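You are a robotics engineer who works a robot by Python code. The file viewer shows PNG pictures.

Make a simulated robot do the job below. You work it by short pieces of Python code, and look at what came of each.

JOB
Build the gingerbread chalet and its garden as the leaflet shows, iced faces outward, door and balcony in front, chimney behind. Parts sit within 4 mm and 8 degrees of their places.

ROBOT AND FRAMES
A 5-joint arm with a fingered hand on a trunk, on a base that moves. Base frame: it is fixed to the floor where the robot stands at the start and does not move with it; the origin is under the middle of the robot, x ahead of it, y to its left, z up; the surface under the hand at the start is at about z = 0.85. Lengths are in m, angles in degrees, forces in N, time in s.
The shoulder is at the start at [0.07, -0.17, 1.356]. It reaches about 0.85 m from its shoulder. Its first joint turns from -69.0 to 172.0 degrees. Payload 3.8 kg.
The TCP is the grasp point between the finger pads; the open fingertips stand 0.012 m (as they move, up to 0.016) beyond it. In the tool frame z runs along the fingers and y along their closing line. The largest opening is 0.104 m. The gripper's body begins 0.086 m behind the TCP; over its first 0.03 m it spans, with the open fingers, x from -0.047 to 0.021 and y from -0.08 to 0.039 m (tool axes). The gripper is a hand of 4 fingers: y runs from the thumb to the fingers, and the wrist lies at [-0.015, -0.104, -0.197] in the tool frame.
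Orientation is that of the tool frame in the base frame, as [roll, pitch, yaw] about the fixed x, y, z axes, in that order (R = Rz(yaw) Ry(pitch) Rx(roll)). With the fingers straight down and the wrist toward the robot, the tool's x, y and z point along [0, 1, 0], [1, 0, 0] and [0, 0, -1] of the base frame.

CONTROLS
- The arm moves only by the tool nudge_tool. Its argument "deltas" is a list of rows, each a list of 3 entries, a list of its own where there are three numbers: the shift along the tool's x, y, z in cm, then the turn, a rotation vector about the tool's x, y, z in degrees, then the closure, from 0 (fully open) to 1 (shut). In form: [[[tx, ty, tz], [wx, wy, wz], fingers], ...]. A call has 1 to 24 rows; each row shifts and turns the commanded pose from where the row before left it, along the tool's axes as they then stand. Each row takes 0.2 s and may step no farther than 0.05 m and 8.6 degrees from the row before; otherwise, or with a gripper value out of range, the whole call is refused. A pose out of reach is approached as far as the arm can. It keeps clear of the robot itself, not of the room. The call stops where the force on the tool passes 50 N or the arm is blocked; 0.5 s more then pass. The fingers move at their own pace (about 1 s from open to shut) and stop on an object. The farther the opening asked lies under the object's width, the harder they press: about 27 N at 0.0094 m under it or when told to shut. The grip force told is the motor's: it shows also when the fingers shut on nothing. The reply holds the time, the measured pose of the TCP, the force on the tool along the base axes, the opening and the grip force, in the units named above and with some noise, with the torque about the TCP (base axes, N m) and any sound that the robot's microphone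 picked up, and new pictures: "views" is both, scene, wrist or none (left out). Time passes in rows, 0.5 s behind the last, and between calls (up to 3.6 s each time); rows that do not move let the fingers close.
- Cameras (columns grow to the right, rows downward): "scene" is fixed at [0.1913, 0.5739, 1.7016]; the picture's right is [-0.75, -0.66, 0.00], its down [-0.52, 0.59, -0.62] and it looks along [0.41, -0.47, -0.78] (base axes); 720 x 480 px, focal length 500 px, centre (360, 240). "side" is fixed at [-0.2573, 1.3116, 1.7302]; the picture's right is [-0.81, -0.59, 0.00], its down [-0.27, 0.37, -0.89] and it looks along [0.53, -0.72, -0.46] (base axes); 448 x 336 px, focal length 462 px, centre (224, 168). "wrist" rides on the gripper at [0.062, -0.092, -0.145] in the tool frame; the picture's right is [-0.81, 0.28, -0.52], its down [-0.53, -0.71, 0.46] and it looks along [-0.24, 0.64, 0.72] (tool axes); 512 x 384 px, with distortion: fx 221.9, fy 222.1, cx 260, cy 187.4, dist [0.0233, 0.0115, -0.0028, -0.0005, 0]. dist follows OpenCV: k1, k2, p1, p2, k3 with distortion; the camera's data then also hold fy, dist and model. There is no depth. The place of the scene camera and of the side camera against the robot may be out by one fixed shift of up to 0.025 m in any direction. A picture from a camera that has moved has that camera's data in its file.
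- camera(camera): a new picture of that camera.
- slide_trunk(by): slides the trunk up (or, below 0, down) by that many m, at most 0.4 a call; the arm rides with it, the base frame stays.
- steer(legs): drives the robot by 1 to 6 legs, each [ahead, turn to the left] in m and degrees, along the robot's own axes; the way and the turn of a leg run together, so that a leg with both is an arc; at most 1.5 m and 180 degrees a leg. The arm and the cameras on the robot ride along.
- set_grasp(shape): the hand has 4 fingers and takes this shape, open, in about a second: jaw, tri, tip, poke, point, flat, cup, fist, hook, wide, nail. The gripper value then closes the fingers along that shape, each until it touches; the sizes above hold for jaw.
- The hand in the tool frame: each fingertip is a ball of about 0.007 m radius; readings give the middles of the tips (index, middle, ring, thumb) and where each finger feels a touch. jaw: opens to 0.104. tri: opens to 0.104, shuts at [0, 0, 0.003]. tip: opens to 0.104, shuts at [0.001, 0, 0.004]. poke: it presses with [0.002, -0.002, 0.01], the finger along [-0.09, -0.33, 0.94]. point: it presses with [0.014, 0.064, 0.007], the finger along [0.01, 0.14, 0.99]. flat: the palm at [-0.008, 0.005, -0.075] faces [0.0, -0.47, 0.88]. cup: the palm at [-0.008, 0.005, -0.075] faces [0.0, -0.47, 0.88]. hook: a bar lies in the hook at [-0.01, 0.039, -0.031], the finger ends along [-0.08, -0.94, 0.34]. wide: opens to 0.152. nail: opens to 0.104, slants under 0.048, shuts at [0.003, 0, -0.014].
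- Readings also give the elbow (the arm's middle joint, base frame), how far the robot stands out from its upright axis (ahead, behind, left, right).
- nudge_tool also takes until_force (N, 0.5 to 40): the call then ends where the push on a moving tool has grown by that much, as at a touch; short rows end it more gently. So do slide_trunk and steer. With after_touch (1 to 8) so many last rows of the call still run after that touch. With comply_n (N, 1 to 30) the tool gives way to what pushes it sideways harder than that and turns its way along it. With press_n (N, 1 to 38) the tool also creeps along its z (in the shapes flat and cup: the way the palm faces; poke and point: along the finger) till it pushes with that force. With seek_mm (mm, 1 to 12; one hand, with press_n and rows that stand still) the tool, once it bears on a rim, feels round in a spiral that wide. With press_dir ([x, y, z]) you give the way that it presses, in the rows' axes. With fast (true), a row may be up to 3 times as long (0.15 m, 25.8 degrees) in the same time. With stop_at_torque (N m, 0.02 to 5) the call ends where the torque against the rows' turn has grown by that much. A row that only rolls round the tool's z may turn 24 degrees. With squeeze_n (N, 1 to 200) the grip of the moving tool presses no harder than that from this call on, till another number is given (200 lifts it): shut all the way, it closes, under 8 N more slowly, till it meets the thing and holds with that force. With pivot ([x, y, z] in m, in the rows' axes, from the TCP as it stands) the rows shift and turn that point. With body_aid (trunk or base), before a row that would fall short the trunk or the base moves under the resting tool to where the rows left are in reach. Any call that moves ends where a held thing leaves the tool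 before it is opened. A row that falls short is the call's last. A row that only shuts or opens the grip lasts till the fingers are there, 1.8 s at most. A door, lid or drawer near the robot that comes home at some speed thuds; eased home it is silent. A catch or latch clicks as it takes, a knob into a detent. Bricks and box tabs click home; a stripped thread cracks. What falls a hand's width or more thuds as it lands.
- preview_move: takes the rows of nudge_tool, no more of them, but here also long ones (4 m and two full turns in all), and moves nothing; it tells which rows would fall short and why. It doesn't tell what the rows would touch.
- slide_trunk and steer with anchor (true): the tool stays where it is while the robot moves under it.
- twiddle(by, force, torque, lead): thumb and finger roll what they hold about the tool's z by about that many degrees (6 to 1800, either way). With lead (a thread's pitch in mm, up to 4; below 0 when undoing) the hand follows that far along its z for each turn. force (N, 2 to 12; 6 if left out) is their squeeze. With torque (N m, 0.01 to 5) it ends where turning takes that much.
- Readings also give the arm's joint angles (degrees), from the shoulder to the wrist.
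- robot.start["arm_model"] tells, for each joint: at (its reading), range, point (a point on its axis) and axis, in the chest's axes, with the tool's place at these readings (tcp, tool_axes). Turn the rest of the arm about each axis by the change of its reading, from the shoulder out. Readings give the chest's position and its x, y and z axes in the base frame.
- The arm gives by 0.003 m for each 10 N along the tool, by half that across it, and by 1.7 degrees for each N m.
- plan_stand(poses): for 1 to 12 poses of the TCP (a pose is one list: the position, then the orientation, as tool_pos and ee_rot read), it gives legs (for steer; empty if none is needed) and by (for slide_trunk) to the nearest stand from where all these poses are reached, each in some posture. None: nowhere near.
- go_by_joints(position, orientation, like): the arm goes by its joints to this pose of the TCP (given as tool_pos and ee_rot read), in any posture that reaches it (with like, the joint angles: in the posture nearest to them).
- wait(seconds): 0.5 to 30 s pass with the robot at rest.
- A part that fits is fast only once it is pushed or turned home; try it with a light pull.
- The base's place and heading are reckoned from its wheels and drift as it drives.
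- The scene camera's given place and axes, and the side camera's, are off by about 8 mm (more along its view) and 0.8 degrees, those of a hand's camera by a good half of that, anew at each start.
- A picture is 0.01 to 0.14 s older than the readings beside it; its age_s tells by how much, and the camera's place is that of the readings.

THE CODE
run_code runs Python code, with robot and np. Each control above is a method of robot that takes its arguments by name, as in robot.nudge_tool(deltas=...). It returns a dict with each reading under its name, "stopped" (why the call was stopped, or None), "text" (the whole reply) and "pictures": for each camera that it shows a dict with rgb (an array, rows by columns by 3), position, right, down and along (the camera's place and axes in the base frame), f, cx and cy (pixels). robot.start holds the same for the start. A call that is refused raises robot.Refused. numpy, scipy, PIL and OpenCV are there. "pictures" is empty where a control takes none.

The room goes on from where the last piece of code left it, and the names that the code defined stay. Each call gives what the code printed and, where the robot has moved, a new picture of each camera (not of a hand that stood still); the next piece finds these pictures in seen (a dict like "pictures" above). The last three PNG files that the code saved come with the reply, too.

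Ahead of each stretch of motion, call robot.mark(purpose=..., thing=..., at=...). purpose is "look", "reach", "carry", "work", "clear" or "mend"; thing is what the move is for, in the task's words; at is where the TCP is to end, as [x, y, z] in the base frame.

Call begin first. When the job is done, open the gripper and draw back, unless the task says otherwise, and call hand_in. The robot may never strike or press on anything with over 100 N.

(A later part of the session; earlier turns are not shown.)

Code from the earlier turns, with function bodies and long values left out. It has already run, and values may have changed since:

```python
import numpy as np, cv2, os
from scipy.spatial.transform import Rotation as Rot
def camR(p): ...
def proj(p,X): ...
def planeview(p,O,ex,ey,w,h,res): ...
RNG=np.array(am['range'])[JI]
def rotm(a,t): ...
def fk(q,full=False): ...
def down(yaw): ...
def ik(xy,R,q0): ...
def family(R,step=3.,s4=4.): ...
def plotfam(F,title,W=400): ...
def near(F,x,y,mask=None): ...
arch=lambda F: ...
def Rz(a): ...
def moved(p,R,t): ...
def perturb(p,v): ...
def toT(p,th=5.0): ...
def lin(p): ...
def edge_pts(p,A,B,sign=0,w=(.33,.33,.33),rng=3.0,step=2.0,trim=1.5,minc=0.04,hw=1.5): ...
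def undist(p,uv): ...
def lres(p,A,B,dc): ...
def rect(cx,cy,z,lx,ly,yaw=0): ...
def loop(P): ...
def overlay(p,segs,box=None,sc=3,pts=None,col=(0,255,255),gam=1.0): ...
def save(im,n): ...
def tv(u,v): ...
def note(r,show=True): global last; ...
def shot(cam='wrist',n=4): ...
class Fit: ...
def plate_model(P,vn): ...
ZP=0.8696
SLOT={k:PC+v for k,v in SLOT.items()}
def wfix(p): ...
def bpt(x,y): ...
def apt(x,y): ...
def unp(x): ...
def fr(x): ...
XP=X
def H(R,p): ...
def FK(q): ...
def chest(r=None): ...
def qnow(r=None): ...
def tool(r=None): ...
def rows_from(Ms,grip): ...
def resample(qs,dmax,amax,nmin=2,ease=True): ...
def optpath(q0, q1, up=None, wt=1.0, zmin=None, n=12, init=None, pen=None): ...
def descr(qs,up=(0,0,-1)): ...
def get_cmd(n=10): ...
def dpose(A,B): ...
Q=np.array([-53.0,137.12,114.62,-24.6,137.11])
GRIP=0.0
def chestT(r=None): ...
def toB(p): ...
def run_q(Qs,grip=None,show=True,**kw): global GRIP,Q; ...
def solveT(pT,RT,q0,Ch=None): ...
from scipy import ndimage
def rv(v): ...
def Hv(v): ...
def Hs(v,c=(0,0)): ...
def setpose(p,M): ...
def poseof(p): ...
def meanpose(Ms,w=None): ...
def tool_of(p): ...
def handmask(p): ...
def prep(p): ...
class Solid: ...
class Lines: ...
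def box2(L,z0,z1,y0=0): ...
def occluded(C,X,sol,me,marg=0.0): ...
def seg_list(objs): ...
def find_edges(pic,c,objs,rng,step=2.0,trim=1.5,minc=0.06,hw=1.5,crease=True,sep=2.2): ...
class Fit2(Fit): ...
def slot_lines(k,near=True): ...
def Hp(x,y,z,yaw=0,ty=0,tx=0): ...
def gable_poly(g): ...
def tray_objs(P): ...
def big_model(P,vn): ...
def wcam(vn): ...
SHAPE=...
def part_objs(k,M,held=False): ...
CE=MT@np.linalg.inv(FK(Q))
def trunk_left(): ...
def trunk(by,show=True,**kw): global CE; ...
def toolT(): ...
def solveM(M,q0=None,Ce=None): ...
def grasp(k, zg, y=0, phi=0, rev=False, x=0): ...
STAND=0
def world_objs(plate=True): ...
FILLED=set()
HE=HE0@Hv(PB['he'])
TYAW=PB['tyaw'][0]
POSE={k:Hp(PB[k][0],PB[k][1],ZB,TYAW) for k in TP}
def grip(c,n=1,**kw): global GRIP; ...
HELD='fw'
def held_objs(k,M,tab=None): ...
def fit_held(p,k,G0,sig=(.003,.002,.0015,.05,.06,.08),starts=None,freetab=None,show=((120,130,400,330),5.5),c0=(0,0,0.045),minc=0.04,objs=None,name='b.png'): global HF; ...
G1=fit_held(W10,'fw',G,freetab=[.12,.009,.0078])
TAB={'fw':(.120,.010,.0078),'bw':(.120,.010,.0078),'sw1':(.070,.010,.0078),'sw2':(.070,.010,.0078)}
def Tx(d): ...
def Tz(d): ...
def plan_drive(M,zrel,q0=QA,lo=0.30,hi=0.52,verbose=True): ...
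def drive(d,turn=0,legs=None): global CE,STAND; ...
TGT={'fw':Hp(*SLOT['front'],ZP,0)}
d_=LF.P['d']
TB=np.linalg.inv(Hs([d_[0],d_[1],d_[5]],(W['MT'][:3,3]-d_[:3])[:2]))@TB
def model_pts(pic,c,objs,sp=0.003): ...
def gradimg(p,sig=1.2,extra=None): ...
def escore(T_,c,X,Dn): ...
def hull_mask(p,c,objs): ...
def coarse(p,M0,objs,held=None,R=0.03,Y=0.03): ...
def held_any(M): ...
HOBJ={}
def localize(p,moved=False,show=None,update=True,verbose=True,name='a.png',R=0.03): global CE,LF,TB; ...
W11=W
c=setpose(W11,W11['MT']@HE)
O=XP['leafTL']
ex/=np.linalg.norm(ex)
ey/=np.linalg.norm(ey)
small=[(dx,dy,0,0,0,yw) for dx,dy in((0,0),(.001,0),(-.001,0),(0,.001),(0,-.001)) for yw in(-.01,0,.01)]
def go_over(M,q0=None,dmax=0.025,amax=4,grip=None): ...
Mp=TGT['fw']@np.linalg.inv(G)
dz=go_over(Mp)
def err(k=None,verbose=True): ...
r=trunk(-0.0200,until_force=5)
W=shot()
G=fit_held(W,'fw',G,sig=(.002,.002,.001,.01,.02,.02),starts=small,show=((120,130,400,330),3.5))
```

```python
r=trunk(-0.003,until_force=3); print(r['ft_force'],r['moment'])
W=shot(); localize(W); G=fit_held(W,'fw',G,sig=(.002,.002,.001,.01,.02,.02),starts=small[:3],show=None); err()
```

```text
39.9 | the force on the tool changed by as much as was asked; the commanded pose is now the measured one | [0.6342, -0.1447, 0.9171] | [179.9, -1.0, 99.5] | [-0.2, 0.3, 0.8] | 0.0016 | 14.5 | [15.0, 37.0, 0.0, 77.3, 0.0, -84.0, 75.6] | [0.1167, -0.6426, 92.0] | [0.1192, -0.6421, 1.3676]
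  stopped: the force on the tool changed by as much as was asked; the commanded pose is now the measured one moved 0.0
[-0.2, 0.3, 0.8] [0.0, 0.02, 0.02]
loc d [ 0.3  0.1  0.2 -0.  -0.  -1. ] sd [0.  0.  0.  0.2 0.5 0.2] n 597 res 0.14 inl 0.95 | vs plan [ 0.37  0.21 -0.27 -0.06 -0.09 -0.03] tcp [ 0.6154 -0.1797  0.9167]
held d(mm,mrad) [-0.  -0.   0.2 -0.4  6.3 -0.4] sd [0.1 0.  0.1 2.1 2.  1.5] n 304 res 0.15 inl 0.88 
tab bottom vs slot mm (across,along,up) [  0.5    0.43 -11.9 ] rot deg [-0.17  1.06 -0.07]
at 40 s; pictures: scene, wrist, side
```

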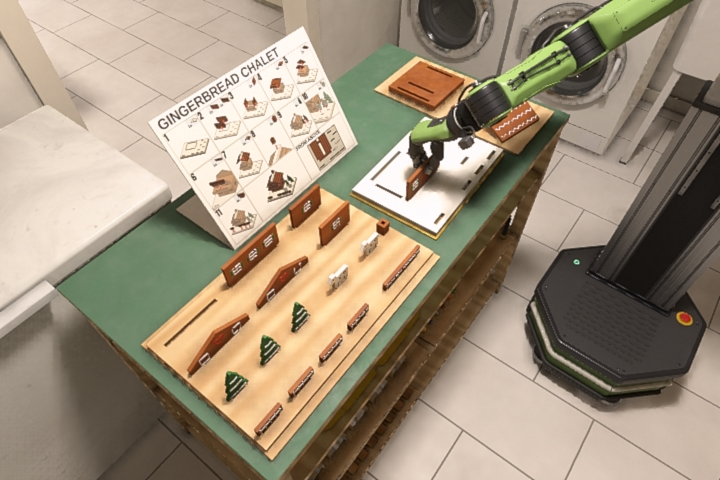

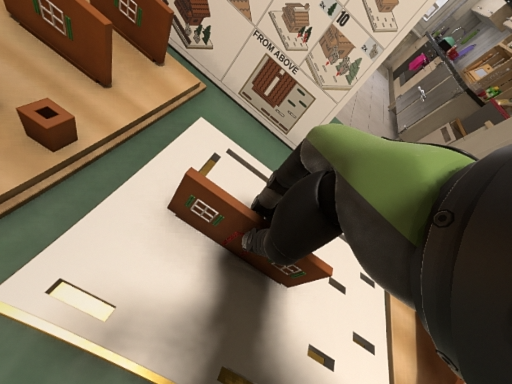

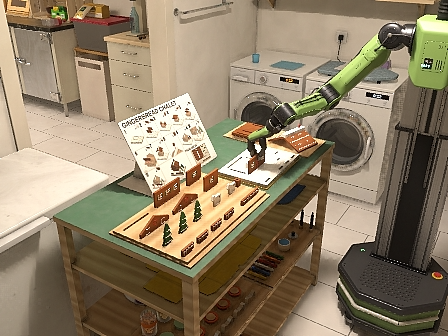

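```python
def resync():
    global Q,CE
    M=toolT(); Q=qnow(); CE=M@np.linalg.inv(FK(Q))
def trunk(by,show=True,**kw):
    global CE
    z0=tool()[2,3]; r=note(robot.slide_trunk(by=float(by),**kw),False)
    d=by if r['stopped'] is None else tool()[2,3]-z0
    CE=Tz(d)@CE; resync()
    if show: print('trunk %.4f'%by,'F',r['ft_force'],'M',r['moment'],'gap',r['finger_gap'],'up left',trunk_left()[1],('STOP after %.4f: '%d+r['stopped'][:60]) if r['stopped'] else '',r.get('sound',''))
    return r
def run_q(Qs,grip=None,show=True,**kw):
    global Q,GRIP
    Qs=np.array(Qs); g=GRIP if grip is None else grip
    gs=np.linspace(GRIP,g,len(Qs))[1:] if grip is not None else g
    rows=rows_from([FK(q) for q in Qs],gs)
    for i in range(0,len(rows),24):
        pv=robot.preview_move(deltas=rows[i:i+24])
        if 'every row is in reach' not in pv['text']: raise RuntimeError(pv['text'])
        r=note(robot.nudge_tool(deltas=rows[i:i+24],**kw),False)
        if r['stopped']: Q=qnow(); GRIP=g; raise RuntimeError('STOPPED '+r['text'])
        Q=Qs[min(i+24,len(rows))].copy()
    GRIP=g
    if show: print('arm',len(rows),'rows; joints-cmd',(qnow()-Q).round(1),'F',r['ft_force'],'gap',r['finger_gap'],r.get('sound',''))
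    resync(); return r
def grip(c,n=1,**kw):
    global GRIP
    r=note(robot.nudge_tool(deltas=[[[0,0,0],[0,0,0],float(c)]]*n,**kw),False); GRIP=c
    print('grip',c,'gap',r['finger_gap'],'Fg',r['grip_force'],'F',r.get('mean force'),'M',r['moment'],'touch',r.get('touch'),r['stopped'] or '',r.get('sound','')); return r
def drive(d,turn=0,legs=None):
    global CE,STAND
    c0=chest(); r=note(robot.steer(legs=legs or [[float(d),float(turn)]]),False); STAND+=1
    D=np.linalg.inv(c0)@chest(); D=H(rotm([0,0,1],np.arctan2(D[1,0],D[0,0])),[D[0,3],D[1,3],0]); CE=CE@D; resync()
    print('drove',D[:2,3].round(3),round(np.degrees(np.arctan2(D[1,0],D[0,0])),1),r['stopped'] or '',r.get('sound','')); return r
def basepose(): return np.r_[CE[:3,3],np.degrees(np.arctan2(CE[1,0],CE[0,0]))].round(3)
def release(k,slot=None,c=0.62):
    global HELD
    robot.mark(purpose='clear',thing=NAME[k],at=toB(toolT()[:3,3]+[0,0,0.1]))
    grip(c); POSE[k]=TGT[k].copy(); HELD=None
    if slot: FILLED.add(slot)
NAME={'fw':'front wall','bw':'back wall','sw1':'right side wall','sw2':'left side wall','g1':'front gable','g2':'back gable','rail':'balcony rail','deck':'upper floor','roof':'roof','chim':'chimney'}
ZB=0.8715
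for k in('fw','bw'): SHAPE[k]=[box2(.1396,0,.0598)]; TAB[k]=(.120,.0119,.0078)
for k in('sw1','sw2'): SHAPE[k]=[box2(.0895,0,.0598)]; TAB[k]=(.070,.0119,.0078)
for k in('g1','g2'): SHAPE[k]=[gable_poly([.1396,.014,.0484])]
SHAPE['rail']=[box2(.1204,0,.0215)]
for k in('fe1','fe2','fe3','fe4'): SHAPE[k]=[box2(.056,0,.021)]
for k in POSE: POSE[k][2,3]=ZB
resync(); release('fw','front'); trunk(0.085)
W=shot(); localize(W,show=(None,2)); print(basepose())
PAD=H(Rz(4.7),[0,-0.0024,0])
def gr(zg,y=0,phi=0,rev=False,pad=None): return H(down(270 if rev else 90)@rotm([0,1,0],np.radians(phi)),[0,y,zg])@np.linalg.inv(PAD if pad is None else pad)
TGT['bw']=Hp(*SLOT['back'],ZP,np.pi)
def options(M,zlo=-0.5,zhi=0.0,marg=2):
    L=np.linalg.inv(CE)@M; F=family(L[:3,:3],2,3); out=[]
    if len(F)==0: return out
    F=F[(np.abs(F[:,6]-L[1,3])<0.012)&(F[:,7]>zlo-.03)&(F[:,7]<zhi)]; seen_=set()
    for r in F:
        key=(round(r[5]/0.025),round(r[7]/0.06))
        if key in seen_: continue
        seen_.add(key); q,e,z=ik(np.array([r[5],L[1,3]]),L[:3,:3],r[:5]); m=np.minimum(q-RNG[:,0],RNG[:,1]-q).min()
        if e<0.02 and m>marg and zlo<z<zhi: out.append((r[5],z,m,L[0,3]-r[5],q))
    return sorted(out,key=lambda a:a[0])
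def popt(M,**kw):
    print(' yrel %.3f'%(np.linalg.inv(CE)@M)[1,3])
    for x,z,m,d,q in options(M,**kw): print('  x %.3f z %.3f marg %.0f drive %.3f'%(x,z,m,d),q.round(0))
for ph in(-10,-20):
    print('phi',ph,'pick'); popt(POSE['bw']@gr(0.042,phi=ph)); print('place'); popt(TGT['bw']@gr(0.042,phi=ph))
```

```text
grip 0.62 gap 0.0384 Fg 0.1 F [0.1, 0.19, 0.45] M [-0.02, 0.0, 0.04] touch None  
trunk 0.0850 F [0.2, -0.2, 0.0] M [-0.01, 0.01, 0.04] gap 0.0382 up left 0.032  
loc d [ 0.5 -1.7  0.2  0.2 -1.8  0.4] sd [0.1 0.1 0.1 0.3 0.6 0.2] n 890 res 0.17 inl 0.90 | vs plan [-0.46 -0.07 -0.73  0.1   0.07  0.06] tcp [ 0.615  -0.1798  1.001 ]
[ 0.063 -0.636  1.454 87.353]
phi -10 pick
 yrel -0.669
  x -0.370 z -0.339 marg 11 drive 1.249 [134. 136.  43. -74. -70.]
  x -0.366 z -0.210 marg 15 drive 1.245 [126. 132.  54. -90. -63.]
  x -0.366 z -0.209 marg 15 drive 1.245 [126. 132.  54. -91. -63.]
  x -0.364 z -0.374 marg 10 drive 1.243 [137. 137.  40. -69. -72.]
  x -0.356 z -0.401 marg 10 drive 1.235 [138. 137.  37. -65. -74.]
  x -0.352 z -0.156 marg 18 drive 1.231 [122. 129.  58. -97. -60.]
  x -0.347 z -0.428 marg 9 drive 1.226 [140. 138.  34. -61. -75.]
  x -0.341 z -0.128 marg 14 drive 1.220 [ 120.  128.   61. -101.  -58.]
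  x -0.334 z -0.456 marg 9 drive 1.213 [142. 138.  31. -56. -76.]
  x -0.327 z -0.101 marg 10 drive 1.206 [ 118.  127.   63. -105.  -55.]
  x -0.326 z -0.472 marg 8 drive 1.205 [143. 139.  29. -54. -77.]
  x -0.314 z -0.079 marg 8 drive 1.193 [ 116.  125.   65. -107.  -53.]
  x -0.297 z -0.053 marg 4 drive 1.176 [ 114.  124.   67. -111.  -51.]
  x 0.438 z -0.460 marg 37 drive 0.441 [ 31.  43.  39. -68.  58.]
  x 0.444 z -0.446 marg 38 drive 0.435 [ 32.  44.  40. -70.  58.]
  x 0.449 z -0.152 marg 7 drive 0.430 [  52.   55.   65. -108.   39.]
  x 0.460 z -0.184 marg 11 drive 0.419 [  50.   53.   63. -104.   41.]
  x 0.462 z -0.393 marg 37 drive 0.417 [ 36.  45.  46. -78.  55.]
  x 0.464 z -0.386 marg 36 drive 0.415 [ 36.  45.  46. -79.  54.]
  x 0.465 z -0.383 marg 36 drive 0.414 [ 37.  45.  46. -79.  54.]
  x 0.467 z -0.212 marg 14 drive 0.412 [  48.   52.   61. -101.   44.]
  x 0.476 z -0.293 marg 24 drive 0.403 [ 43.  48.  54. -91.  49.]
place
 yrel -0.626
phi -20 pick
 yrel -0.669
  x -0.418 z -0.214 marg 13 drive 1.297 [122. 134.  47. -80. -68.]
  x -0.416 z -0.339 marg 9 drive 1.295 [130. 138.  36. -63. -75.]
  x -0.415 z -0.345 marg 9 drive 1.294 [130. 138.  35. -62. -75.]
  x -0.413 z -0.188 marg 13 drive 1.292 [120. 134.  49. -83. -67.]
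  x -0.412 z -0.359 marg 9 drive 1.291 [131. 138.  34. -60. -76.]
  x -0.406 z -0.160 marg 14 drive 1.285 [118. 133.  52. -87. -65.]
  x -0.398 z -0.136 marg 15 drive 1.277 [117. 132.  54. -90. -64.]
  x -0.389 z -0.428 marg 8 drive 1.268 [135. 139.  26. -49. -79.]
  x -0.386 z -0.108 marg 16 drive 1.265 [115. 131.  56. -94. -62.]
  x -0.376 z -0.455 marg 7 drive 1.255 [137. 140.  23. -45. -80.]
  x -0.373 z -0.081 marg 18 drive 1.252 [112. 129.  59. -97. -60.]
  x -0.368 z -0.469 marg 7 drive 1.247 [138. 140.  21. -42. -80.]
  x -0.340 z -0.032 marg 11 drive 1.219 [ 108.  127.   63. -104.  -56.]
  x -0.338 z -0.030 marg 10 drive 1.217 [ 108.  127.   63. -105.  -55.]
  x -0.317 z -0.006 marg 7 drive 1.196 [ 106.  125.   66. -108.  -53.]
  x 0.369 z -0.491 marg 40 drive 0.510 [ 23.  44.  42. -72.  57.]
  x 0.389 z -0.454 marg 37 drive 0.490 [ 26.  45.  46. -78.  55.]
  x 0.391 z -0.447 marg 36 drive 0.488 [ 26.  45.  47. -79.  54.]
  x 0.410 z -0.187 marg 4 drive 0.469 [  44.   56.   67. -111.   37.]
  x 0.411 z -0.393 marg 29 drive 0.468 [ 30.  47.  52. -86.  51.]
  x 0.413 z -0.383 marg 27 drive 0.466 [ 31.  48.  52. -88.  51.]
  x 0.417 z -0.218 marg 7 drive 0.462 [  42.   55.   65. -108.   39.]
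  x 0.421 z -0.241 marg 10 drive 0.458 [  40.   54.   64. -105.   41.]
place
 yrel -0.626
  x 0.336 z -0.273 marg 3 drive 0.149 [-63. 106.  37.  93.  12.]
  x 0.340 z -0.266 marg 4 drive 0.144 [-62. 107.  36.  94.  12.]
  x 0.344 z -0.259 marg 4 drive 0.140 [-62. 107.  35.  95.  13.]
  x 0.347 z -0.254 marg 5 drive 0.138 [-61. 108.  35.  95.  13.]
  x 0.365 z -0.210 marg 7 drive 0.119 [-59. 110.  30. 100.  17.]
  x 0.373 z -0.175 marg 9 drive 0.111 [-57. 112.  26. 105.  20.]
at 43 s; pictures: scene, wrist, side, a.png
```

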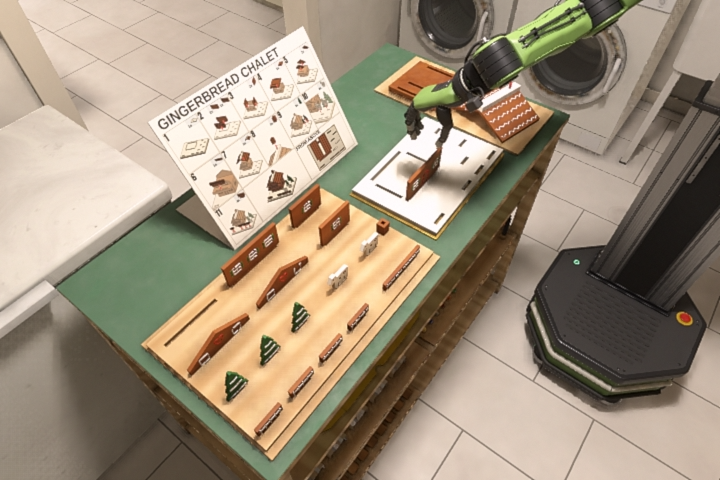

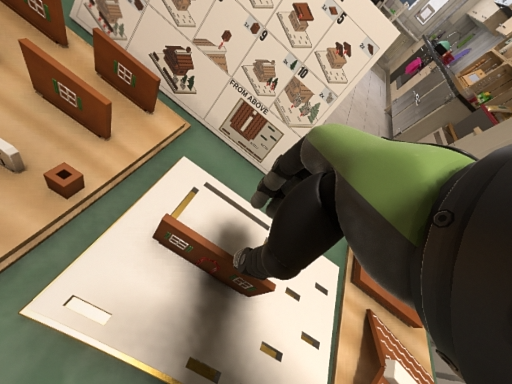

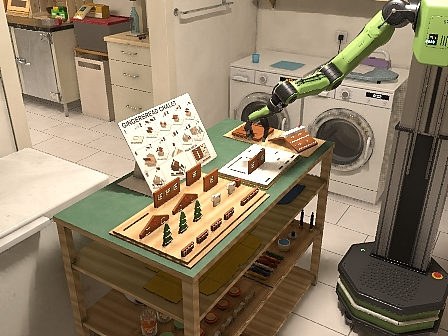

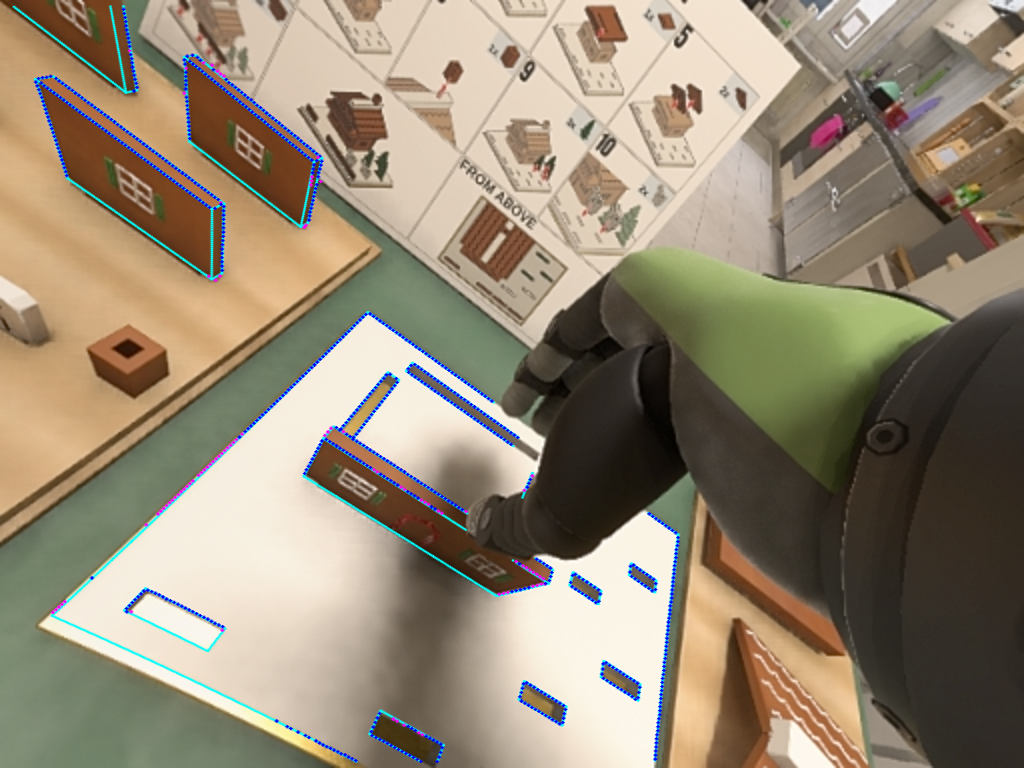

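```python
def boxd(X,M,h):
    L=(X-M[:3,3])@M[:3,:3]; d=np.abs(L)-h; return np.linalg.norm(np.clip(d,0,None),axis=1)+np.minimum(d.max(1),0)
def obstacles(skip=()):
    O={}
    O['table']=(Hp(0.76,-0.08,0.435,TYAW),np.array([.31,.58,.435]))
    a,b,c_=XP['leafTL'],XP['leafTR'],XP['leafBL']; ex=(b-a)/np.linalg.norm(b-a); ey=c_-a; ey-=ex*(ey@ex); ey/=np.linalg.norm(ey)
    O['leaflet']=(H(np.array([ex,ey,np.cross(ex,ey)]).T,(b+c_)/2),np.array([.215,.155,.004]))
    for k,M in POSE.items():
        if k==HELD or k in skip: continue
        V=np.vstack([o.V for o in (HOBJ[k](np.eye(4)) if k in HOBJ else part_objs(k,np.eye(4)))]); O[k]=(M@H(np.eye(3),(V.max(0)+V.min(0))/2),(V.max(0)-V.min(0))/2)
    O.update({k:v for k,v in OTHER.items() if k not in POSE and k not in skip})
    return O
OTHER={'tr':(Hp(.61,.34,.91,TYAW),np.array([.008,.11,.038])),'sh':(Hp(.606,.085,.895,TYAW),np.array([.015,.115,.027])),'roof':(Hp(.59,-.52,.895,0),np.array([.11,.10,.045])),'deck':(Hp(.81,-.52,.87,0),np.array([.08,.08,.02]))}
def spheres(q,Ce,held=True):
    p,R,pts=fk(q,True); S=[]
    for a,b,r in((pts[1],pts[2],.055),(pts[2],pts[3],.045)): S+=[(*(a+t*(b-a)),r) for t in np.linspace(0,1,7)]
    tips=np.array(last['fingertips'])
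    loc=[(-.015,-.104,-.197,.05),(-.015,-.07,-.15,.045),(-.013,-.03,-.11,.04),(-.012,.01,-.075,.036),(.062,-.092,-.15,.03),(0,-.045,-.05,.018),(0,-.03,-.025,.012)]+[(x,.04,-.035,.014) for x in(.006,-.03)]+[(*t,.007) for t in tips]
    S+=[(*(p+R@np.array(l[:3])),l[3]) for l in loc]
    if held and HELD:
        for o in held_any(H(R,p)@G):
            if isinstance(o,Solid): S+=[(*v,0) for v in o.V]+[(*v,0) for v in o.V[o.Ed].mean(1)]
    S=np.array(S); S[:,:3]=S[:,:3]@Ce[:3,:3].T+Ce[:3,3]; return S
def clearance(states,skip=(),n=4):
    O=obstacles(skip); res={k:(9,0) for k in O}
    for i,(q,Ce) in enumerate(states):
        S=spheres(q,Ce)
        for k,(M,h) in O.items():
            d=(boxd(S[:,:3],M,h)-S[:,3]).min()
            if d<res[k][0]: res[k]=(d,i)
    out=sorted(res.items(),key=lambda a:a[1][0]); print('clear:',[(k,round(float(v[0]),3),v[1]) for k,v in out[:n]]); return out[0][1][0]
for ph in(-25,-30):
    print('phi',ph,'pick'); 
    for o in options(POSE['bw']@gr(0.042,phi=ph)):
        if o[0]>0: print('  ',np.round(o[:4],3),o[4].round(0))
    print('place'); popt(TGT['bw']@gr(0.042,phi=ph))
```

```text
phi -25 pick
   [ 0.338 -0.495 39.24   0.541] [ 19.  45.  45. -76.  56.]
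   [ 0.361 -0.453 32.957  0.518] [ 23.  46.  49. -82.  53.]
   [ 0.369 -0.437 30.666  0.51 ] [ 24.  47.  50. -84.  52.]
   [ 0.384 -0.394 24.823  0.495] [ 27.  48.  54. -90.  49.]
   [ 0.389 -0.373 22.186  0.49 ] [ 28.  49.  56. -93.  48.]
   [ 0.389 -0.201  2.245  0.49 ] [  40.   57.   69. -113.   36.]
   [ 0.396 -0.24   6.475  0.483] [  37.   55.   66. -109.   39.]
   [ 0.396 -0.332 17.104  0.483] [ 31.  51.  59. -98.  45.]
place
 yrel -0.626
  x 0.290 z -0.330 marg 2 drive 0.194 [-64.  98.  42.  86.   2.]
  x 0.308 z -0.314 marg 4 drive 0.177 [-62. 100.  41.  87.   4.]
  x 0.316 z -0.305 marg 4 drive 0.168 [-62. 101.  41.  88.   5.]
  x 0.327 z -0.293 marg 5 drive 0.157 [-61. 102.  40.  89.   7.]
  x 0.344 z -0.269 marg 7 drive 0.140 [-59. 104.  38.  91.   9.]
  x 0.359 z -0.245 marg 9 drive 0.125 [-57. 106.  36.  94.  12.]
  x 0.360 z -0.243 marg 9 drive 0.125 [-57. 106.  36.  94.  12.]
  x 0.365 z -0.232 marg 9 drive 0.119 [-57. 107.  35.  95.  13.]
  x 0.370 z -0.219 marg 10 drive 0.114 [-56. 108.  34.  96.  14.]
phi -30 pick
   [ 0.317 -0.482 33.772  0.562] [ 17.  46.  48. -81.  54.]
   [ 0.337 -0.446 28.395  0.542] [ 20.  47.  52. -87.  51.]
   [ 0.34  -0.438 27.375  0.539] [ 20.  48.  53. -88.  51.]
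   [ 0.36  -0.382 19.867  0.518] [ 24.  50.  57. -95.  47.]
   [ 0.363 -0.374 18.854  0.516] [ 25.  50.  58. -96.  46.]
   [ 0.371 -0.324 12.887  0.507] [  28.   52.   62. -102.   43.]
place
 yrel -0.626
  x 0.272 z -0.346 marg 4 drive 0.212 [-62.  94.  44.  84.  -4.]
  x 0.279 z -0.341 marg 4 drive 0.205 [-62.  95.  44.  85.  -3.]
  x 0.289 z -0.334 marg 5 drive 0.195 [-61.  96.  43.  85.  -2.]
  x 0.299 z -0.325 marg 6 drive 0.185 [-60.  97.  43.  85.  -1.]
  x 0.319 z -0.307 marg 7 drive 0.165 [-59.  99.  42.  86.   2.]
  x 0.343 z -0.279 marg 10 drive 0.141 [-56. 101.  40.  88.   6.]
  x 0.349 z -0.271 marg 10 drive 0.136 [-56. 102.  40.  89.   6.]
  x 0.365 z -0.245 marg 12 drive 0.120 [-54. 104.  38.  91.   9.]
  x 0.372 z -0.231 marg 13 drive 0.112 [-53. 105.  37.  93.  11.]
  x 0.389 z -0.186 marg 16 drive 0.096 [-50. 108.  33.  98.  15.]
  x 0.389 z -0.183 marg 16 drive 0.095 [-50. 109.  33.  98.  15.]
  x 0.390 z -0.182 marg 16 drive 0.095 [-50. 109.  33.  98.  15.]
  x 0.395 z -0.106 marg 7 drive 0.089 [-46. 113.  24. 108.  20.]
at 43 s; pictures: none, as the robot has not moved
```

```python
def plan_arm(M,q0=None,wt=1.0,zmin=None,n=8,init=None,dmax=0.025,amax=4,check=True,skip=()):
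    q,dz=solveM(M,q0); up=M[:3,:3].T@[0,0,1]
    zm=min(fk(Q)[0][2],fk(q)[0][2])-0.003 if zmin is None else zmin
    qs=optpath(Q,q,up=up,wt=wt,zmin=zm,n=n,init=init) if np.abs(q-Q).max()>8 else [Q,q]
    Qs=resample(qs,dmax,amax); print('target q',q.round(0),'zrel %.3f dz %.4f rows %d'%(fk(q)[0][2],dz,len(Qs)-1))
    if check: plan_arm.c=clearance([(x,CE) for x in Qs],skip)
    return Qs,dz
Mg=POSE['bw']@gr(0.041,phi=-25)
robot.mark(purpose='reach',thing='back wall',at=toB(Mg[:3,3]))
d,qp=plan_drive(Mg,-0.425,q0=np.array([24,47,50,-84,52.]),lo=0.33,hi=0.40)
assert clearance([(Q,CE@Tx(s_)) for s_ in np.linspace(0,d,15)])>0.02
drive(d*1.02); W=shot(); localize(W,True,show=(None,2)); print(basepose())
Qs,dz=plan_arm(Mg,qp,wt=0.1,dmax=0.04,amax=7)
```

```text
drive 0.505 q [ 25.  47.  52. -86.  51.] zrel -0.423 xrel 0.374 yrel -0.669
clear: [('tr', 0.043, 12), ('fw', 0.063, 2), ('sw2', 0.064, 8), ('sh', 0.069, 5)]
drove [ 0.519 -0.004] -0.6  
coarse [202.9092  -0.0075  -0.0015   0.015 ] of 654
loc d [-7.5  2.1  1.  -0.6 -0.2  9.1] sd [0.2 0.1 0.1 0.3 1.4 0.2] n 371 res 0.14 inl 0.92 | vs plan [-6.97  1.38  0.64 -0.06 -0.01  0.49] tcp [0.6411 0.3345 1.0022]
[ 0.089 -0.121  1.455 87.329]
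target q [ 23.  46.  50. -83.  53.] zrel -0.448 dz -0.0947 rows 7
clear: [('tr', 0.043, 1), ('bw', 0.058, 5), ('g1', 0.068, 2), ('g2', 0.071, 3)]
at 46 s; pictures: scene, wrist, side, a.png
```

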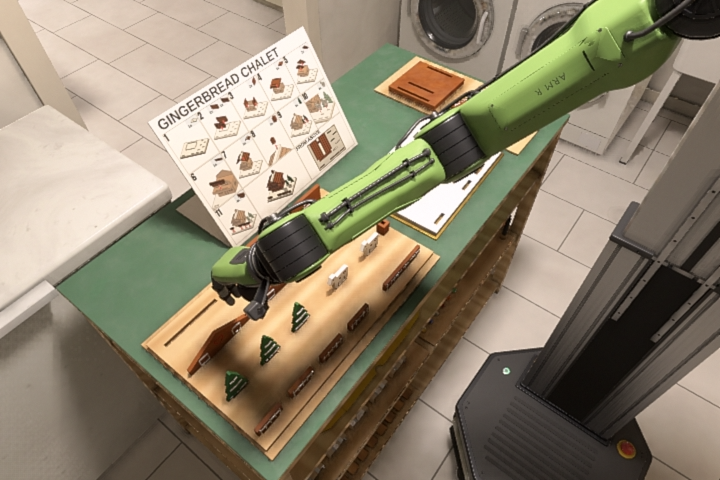

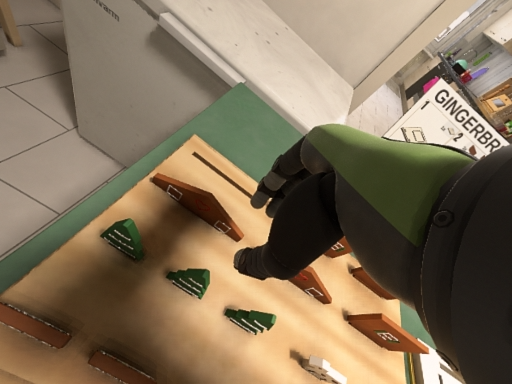

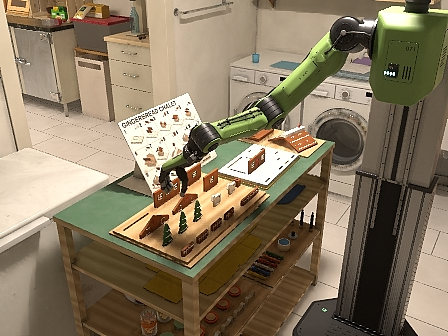

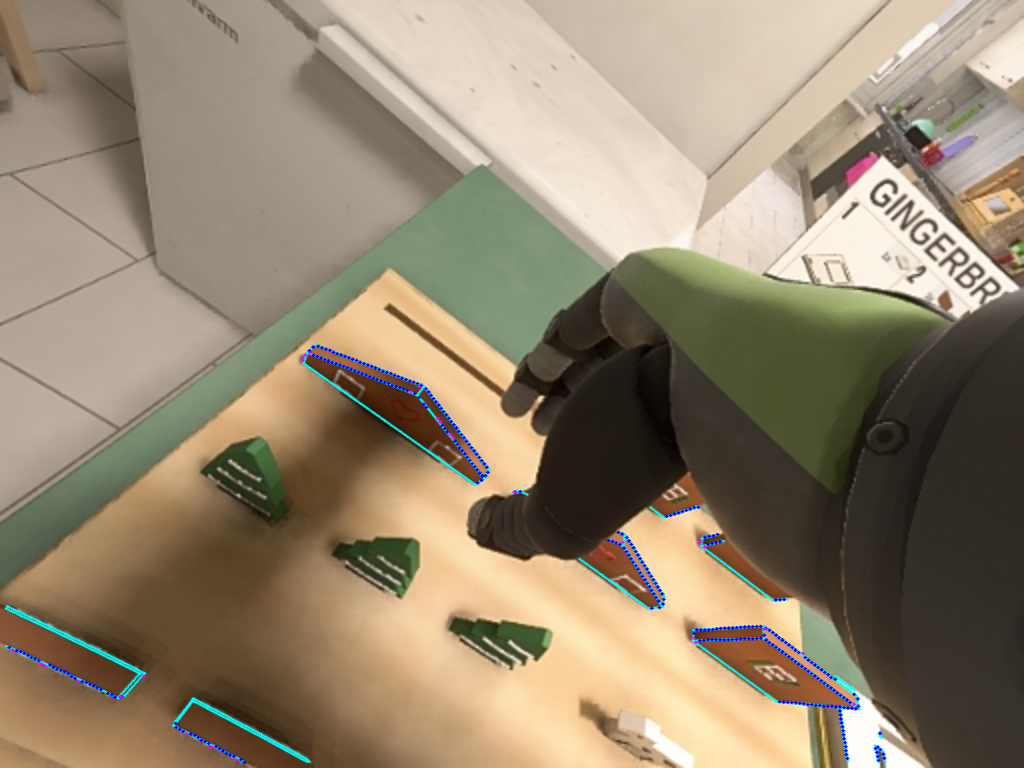

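```python
run_q(Qs); W=shot(); localize(W); e=dpose(toolT(),Mg); print(e)
assert np.abs(e[:2]).max()<2.5
clearance([(Q,Tz(s_)@CE) for s_ in np.linspace(0,e[2]/1000,6)])
trunk(e[2]/1000); W=shot(); localize(W,show=(None,2)); print(dpose(toolT(),Mg))
```

```text
arm 7 rows; joints-cmd [ 0.2 -0.  -0.3  0.1  0.1] F [-0.5, 0.4, 0.3] gap 0.0382 
loc d [-0.2  1.4  0.8 -1.   1.  -0.6] sd [0.1 0.1 0.1 0.5 1.  0.2] n 493 res 0.23 inl 0.76 | vs plan [ 0.    1.41 -0.06  0.08  0.09 -0.24] tcp [0.7725 0.2131 1.007 ]
[ -0.01  -1.41 -94.6   -0.08  -0.09   0.24]
clear: [('bw', 0.012, 5), ('table', 0.028, 5), ('g2', 0.034, 5), ('leaflet', 0.05, 5)]
trunk -0.0946 F [-0.7, 0.2, 0.6] M [-0.01, 0.01, 0.0] gap 0.0382 up left 0.127  
loc d [-0.2 -1.4  0.3 -0.5  1.8  0.2] sd [0.  0.  0.1 0.4 0.8 0.2] n 479 res 0.23 inl 0.83 | vs plan [ 0.08 -0.42  1.01 -0.09 -0.02  0.13] tcp [0.7726 0.2127 0.9134]
[-0.09 -0.99 -1.02  0.   -0.07  0.1 ]
at 50 s; pictures: scene, wrist, side, a.png
```

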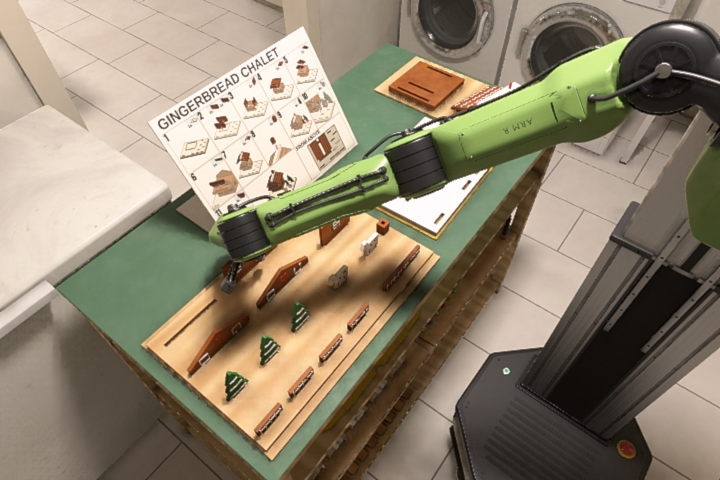

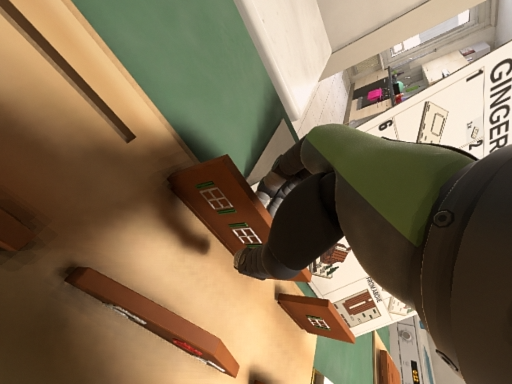

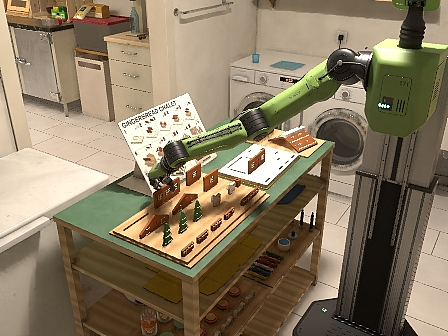

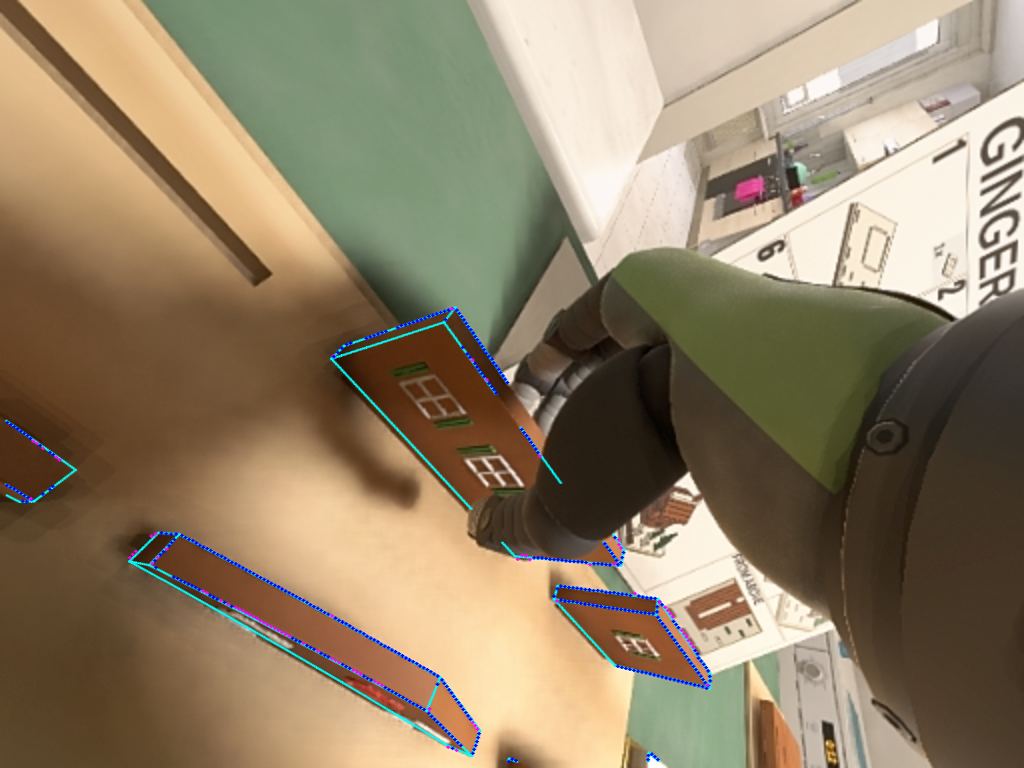

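```python
_hm0=handmask
PCL=[np.array([(670,600),(690,565),(745,540),(825,540),(850,430),(950,290),(1090,225),(1190,230),(1225,565),(1050,675),(940,740),(860,735),(800,695),(690,660)])/5.5+(120,130),np.array([(720,420),(760,350),(810,290),(840,235),(900,175),(1030,45),(1190,230),(850,430),(825,500),(780,480)])/5.5+(120,130)]
POP=[np.array([(705,780),(720,745),(800,730),(815,665),(860,570),(960,520),(1005,515),(1025,700),(940,770),(880,830),(800,838),(720,815)])/3,np.array([(750,600),(790,540),(830,470),(920,405),(1005,515),(860,570),(815,655),(795,635),(760,625)])/3]
BODY=np.array([(512,140),(470,152),(430,140),(380,134),(345,121),(315,122),(300,135),(298,160),(310,175),(335,200),(342,235),(365,270),(390,293),(415,310),(425,335),(445,370),(460,384),(512,384)])
def handmask(p):
    g=p['rd']['finger_gap']; sh=p['rd']['shape']
    Ps=PCL if g<0.008 else POP if abs(g-0.038)<0.004 else (PCL+POP if g<0.038 else None)
    if Ps is None or sh not in('jaw','tri'): return _hm0(p)
    m=np.zeros(p['rgb'].shape[:2],np.uint8)
    for P_ in Ps+[BODY]: cv2.fillPoly(m,[np.round(P_).astype(np.int32)],1)
    return ndimage.binary_dilation(m>0,iterations=4)
def take(k,lift,sq=15):
    global G,HELD
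    G=np.linalg.inv(toolT())@POSE[k]; grip(1.0,squeeze_n=sq); HELD=k
    robot.mark(purpose='carry',thing=NAME[k],at=toB((TGT[k]@np.linalg.inv(G))[:3,3]))
    trunk(lift); print('touch',last.get('touch'))
mid=[(0,0,0,tx,ty,yw) for tx in(0,) for ty in(-.05,0,.05) for yw in(-.05,-.025,0,.025,.05)]
take('bw',0.10); W=shot(); G=fit_held(W,'bw',G,starts=mid,show=((140,120,360,320),4.5)); localize(W); print(G)
```

```text
grip 1.0 gap 0.0023 Fg 15.5 F [-0.09, -0.11, 0.13] M [-0.02, -0.03, 0.05] touch [[0.0066, 0.0014, 0.0049], [-0.0115, -0.0012, 0.0031], [-0.0285, -0.0032, 0.0023], [0.0004, -0.0083, 0.0022]]  
trunk 0.1000 F [-0.1, 0.1, -0.8] M [0.0, -0.02, -0.03] gap 0.0007 up left 0.027  
touch [[0.007, 0.0009, 0.005], [-0.0099, -0.0012, 0.0029], [-0.0258, -0.0049, 0.001], [0.0002, -0.0071, 0.0022]]
held d(mm,mrad) [ -0.9   0.3   0.1 -28.6 -16.8 -69.3] sd [0.1 0.1 0.1 1.  1.5 1.1] n 389 res 0.13 inl 0.90 
loc d [ 0.5  0.2  0.9  0.1  0.5 -0.7] sd [0.1 0.1 0.2 0.7 1.  0.2] n 336 res 0.21 inl 0.85 | vs plan [-0.94  0.16 -2.16 -0.03  0.06  0.03] tcp [0.7717 0.2129 1.0113]
[[-0.1504  0.907  -0.3933  0.0159]
 [ 0.9886  0.1425 -0.0496 -0.0013]
 [ 0.0111 -0.3963 -0.9181  0.0389]
 [ 0.      0.      0.      1.    ]]
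at 53 s; pictures: scene, wrist, side, b.png
```

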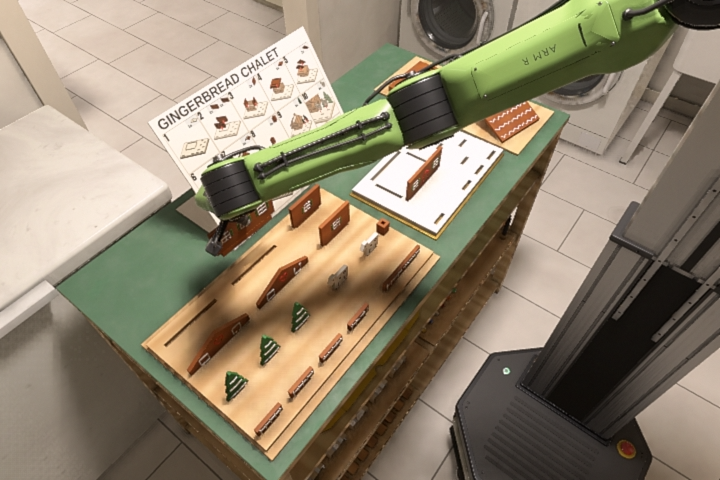

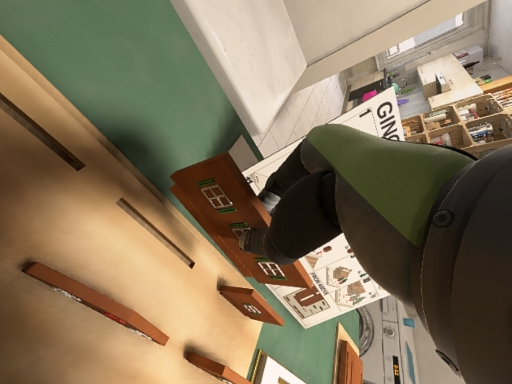

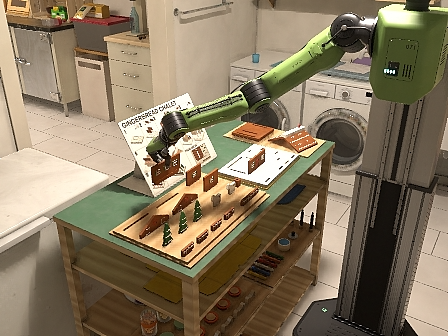

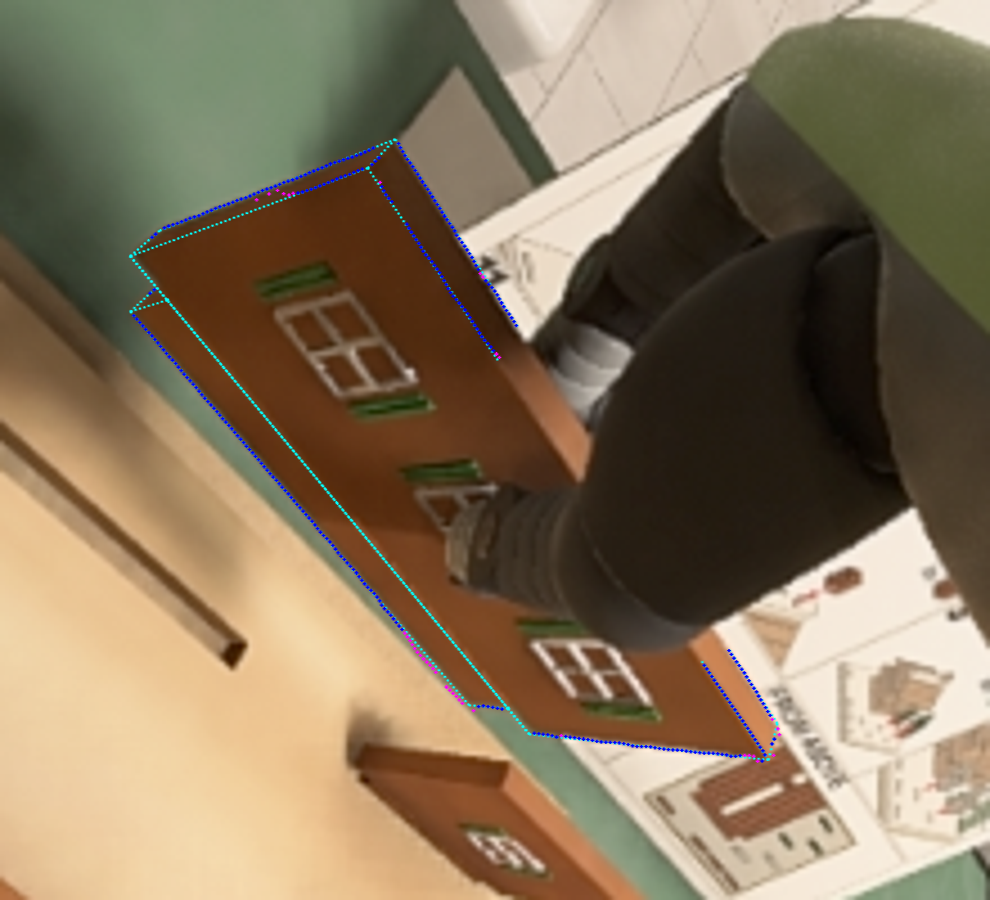

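```python
PAD=H(Rz(1.0),[0,-0.0012,0])
Mp=TGT['bw']@np.linalg.inv(G); popt(Mp)
d,qp=plan_drive(Mp,-0.235,q0=np.array([-57,106,36,94,12.]),lo=0.32,hi=0.42)
up=G[:3,2]; Ce2=CE@Tx(d)
clearance([(Q,CE@Tx(s_)) for s_ in np.linspace(0,d,15)])
qs=optpath(Q,qp,up=up,wt=0.6,zmin=-0.445,n=14); descr(qs,up); Qs=resample(qs,0.03,6); print(len(Qs)); clearance([(x,Ce2) for x in Qs])
for i in range(0,len(Qs),99): print(robot.preview_move(deltas=rows_from([FK(q) for q in Qs[:25]],1.0))['text'][:200])
```

```text
yrel -0.624
  x 0.336 z -0.281 marg 3 drive -0.369 [-63. 106.  38.  92.   6.]
  x 0.341 z -0.275 marg 4 drive -0.374 [-62. 106.  37.  92.   6.]
  x 0.345 z -0.268 marg 4 drive -0.378 [-62. 107.  37.  93.   7.]
  x 0.360 z -0.241 marg 6 drive -0.393 [-60. 109.  34.  96.  10.]
  x 0.366 z -0.227 marg 7 drive -0.399 [-59. 110.  33.  98.  11.]
  x 0.366 z -0.225 marg 7 drive -0.400 [-59. 110.  33.  98.  11.]
drive -0.405 q [-58. 111.  31. 100.  12.] zrel -0.209 xrel 0.372 yrel -0.624
clear: [('sw1', 0.024, 9), ('sw2', 0.07, 5), ('g2', 0.078, 0), ('table', 0.085, 14)]
[ 23.  46.  50. -83.  53.] [ 0.364 -0.666 -0.45 ] tilt 2 yaw 5 elbow [ 0.19 -0.41 -0.21]
[ 13.  47.  63. -81.  51.] [ 0.373 -0.659 -0.445] tilt 5 yaw 17 elbow [ 0.15 -0.42 -0.22]
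[  3.  49.  75. -75.  50.] [ 0.378 -0.646 -0.445] tilt 9 yaw 31 elbow [ 0.11 -0.43 -0.22]
[ -8.  53.  84. -66.  50.] [ 0.378 -0.632 -0.445] tilt 12 yaw 46 elbow [ 0.07 -0.44 -0.21]
[-19.  59.  90. -53.  50.] [ 0.377 -0.619 -0.445] tilt 13 yaw 62 elbow [ 0.04 -0.46 -0.18]
[-30.  66.  92. -38.  51.] [ 0.375 -0.606 -0.445] tilt 12 yaw 78 elbow [ 0.03 -0.48 -0.13]
[-38.  74.  91. -22.  51.] [ 0.375 -0.597 -0.445] tilt 9 yaw 94 elbow [ 0.04 -0.5  -0.09]
[-44.  81.  86.  -5.  50.] [ 0.377 -0.593 -0.439] tilt 5 yaw 108 elbow [ 0.06 -0.5  -0.06]
[-48.  88.  80.  11.  47.] [ 0.381 -0.593 -0.425] tilt 2 yaw 122 elbow [ 0.08 -0.51 -0.03]
[-50.  93.  73.  27.  42.] [ 0.385 -0.597 -0.403] tilt 0 yaw 136 elbow [ 0.1  -0.51 -0.01]
[-52.  97.  65.  43.  37.] [ 0.388 -0.603 -0.373] tilt 1 yaw 148 elbow [ 0.12 -0.51  0.  ]
[-53. 101.  57.  58.  31.] [ 0.387 -0.609 -0.338] tilt 1 yaw 160 elbow [ 0.14 -0.5   0.01]
[-55. 104.  49.  73.  25.] [ 0.384 -0.615 -0.298] tilt 1 yaw 171 elbow [ 0.15 -0.5   0.02]
[-56. 107.  40.  87.  18.] [ 0.379 -0.62  -0.254] tilt 0 yaw 182 elbow [ 0.17 -0.49  0.03]
[-58. 111.  31. 100.  12.] [ 0.372 -0.624 -0.209] tilt 0 yaw 191 elbow [ 0.19 -0.49  0.04]
35
clear: [('fw', 0.031, 17), ('table', 0.085, 0), ('leaflet', 0.092, 8), ('sh', 0.117, 11)]
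every row is in reach
fingertips at the last pose, as now bent (base frame): [[0.689, 0.279, 1.056], [0.699, 0.29, 1.065], [0.71, 0.299, 1.073], [0.705, 0.271, 1.061]]
at 53 s; pictures: scene, wrist, side
```

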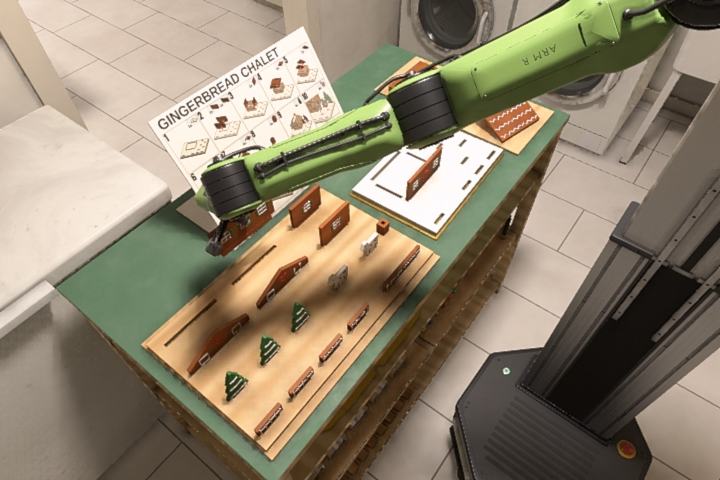

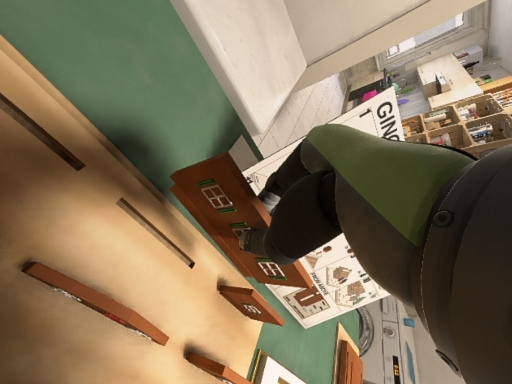

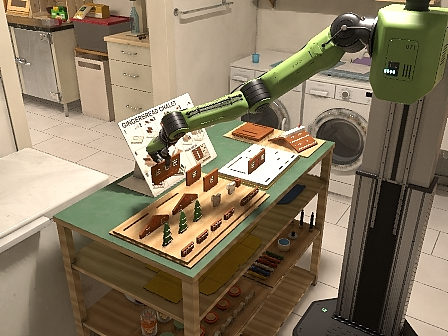

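```python
drive(-0.396); W=shot(); localize(W,True); print(basepose())
G=fit_held(W,'bw',G,sig=(.002,.002,.001,.02,.02,.02),starts=small,show=None)
Mp=TGT['bw']@np.linalg.inv(G)
Qs,dz=plan_arm(Mp,qp,wt=0.6,zmin=-0.445,n=14,dmax=0.03,amax=6); print(fk(Qs[-1])[0])
```

```text
drove [-0.4    0.004] -0.6  
coarse [216.9273  -0.0015   0.009    0.    ] of 311
loc d [-1.  10.1  0.9  1.5  0.2  8. ] sd [0.2 0.1 0.2 0.9 1.6 0.4] n 510 res 0.15 inl 0.96 | vs plan [ 0.35 11.7   2.52  0.29 -0.13  0.42] tcp [ 0.7531 -0.1824  1.0132]
[ 0.068 -0.514  1.461 87.097]
held d(mm,mrad) [-0.2 -0.   0.3  5.5  3.3 -0.2] sd [0.1 0.1 0.1 1.3 1.4 1.3] n 387 res 0.14 inl 0.88 
target q [-59. 109.  32.  98.  11.] zrel -0.225 dz -0.3255 rows 34
clear: [('fw', 0.038, 17), ('leaflet', 0.084, 8), ('table', 0.087, 14), ('sh', 0.117, 11)]
[ 0.364  -0.6244 -0.2249]
at 55 s; pictures: scene, wrist, side
```

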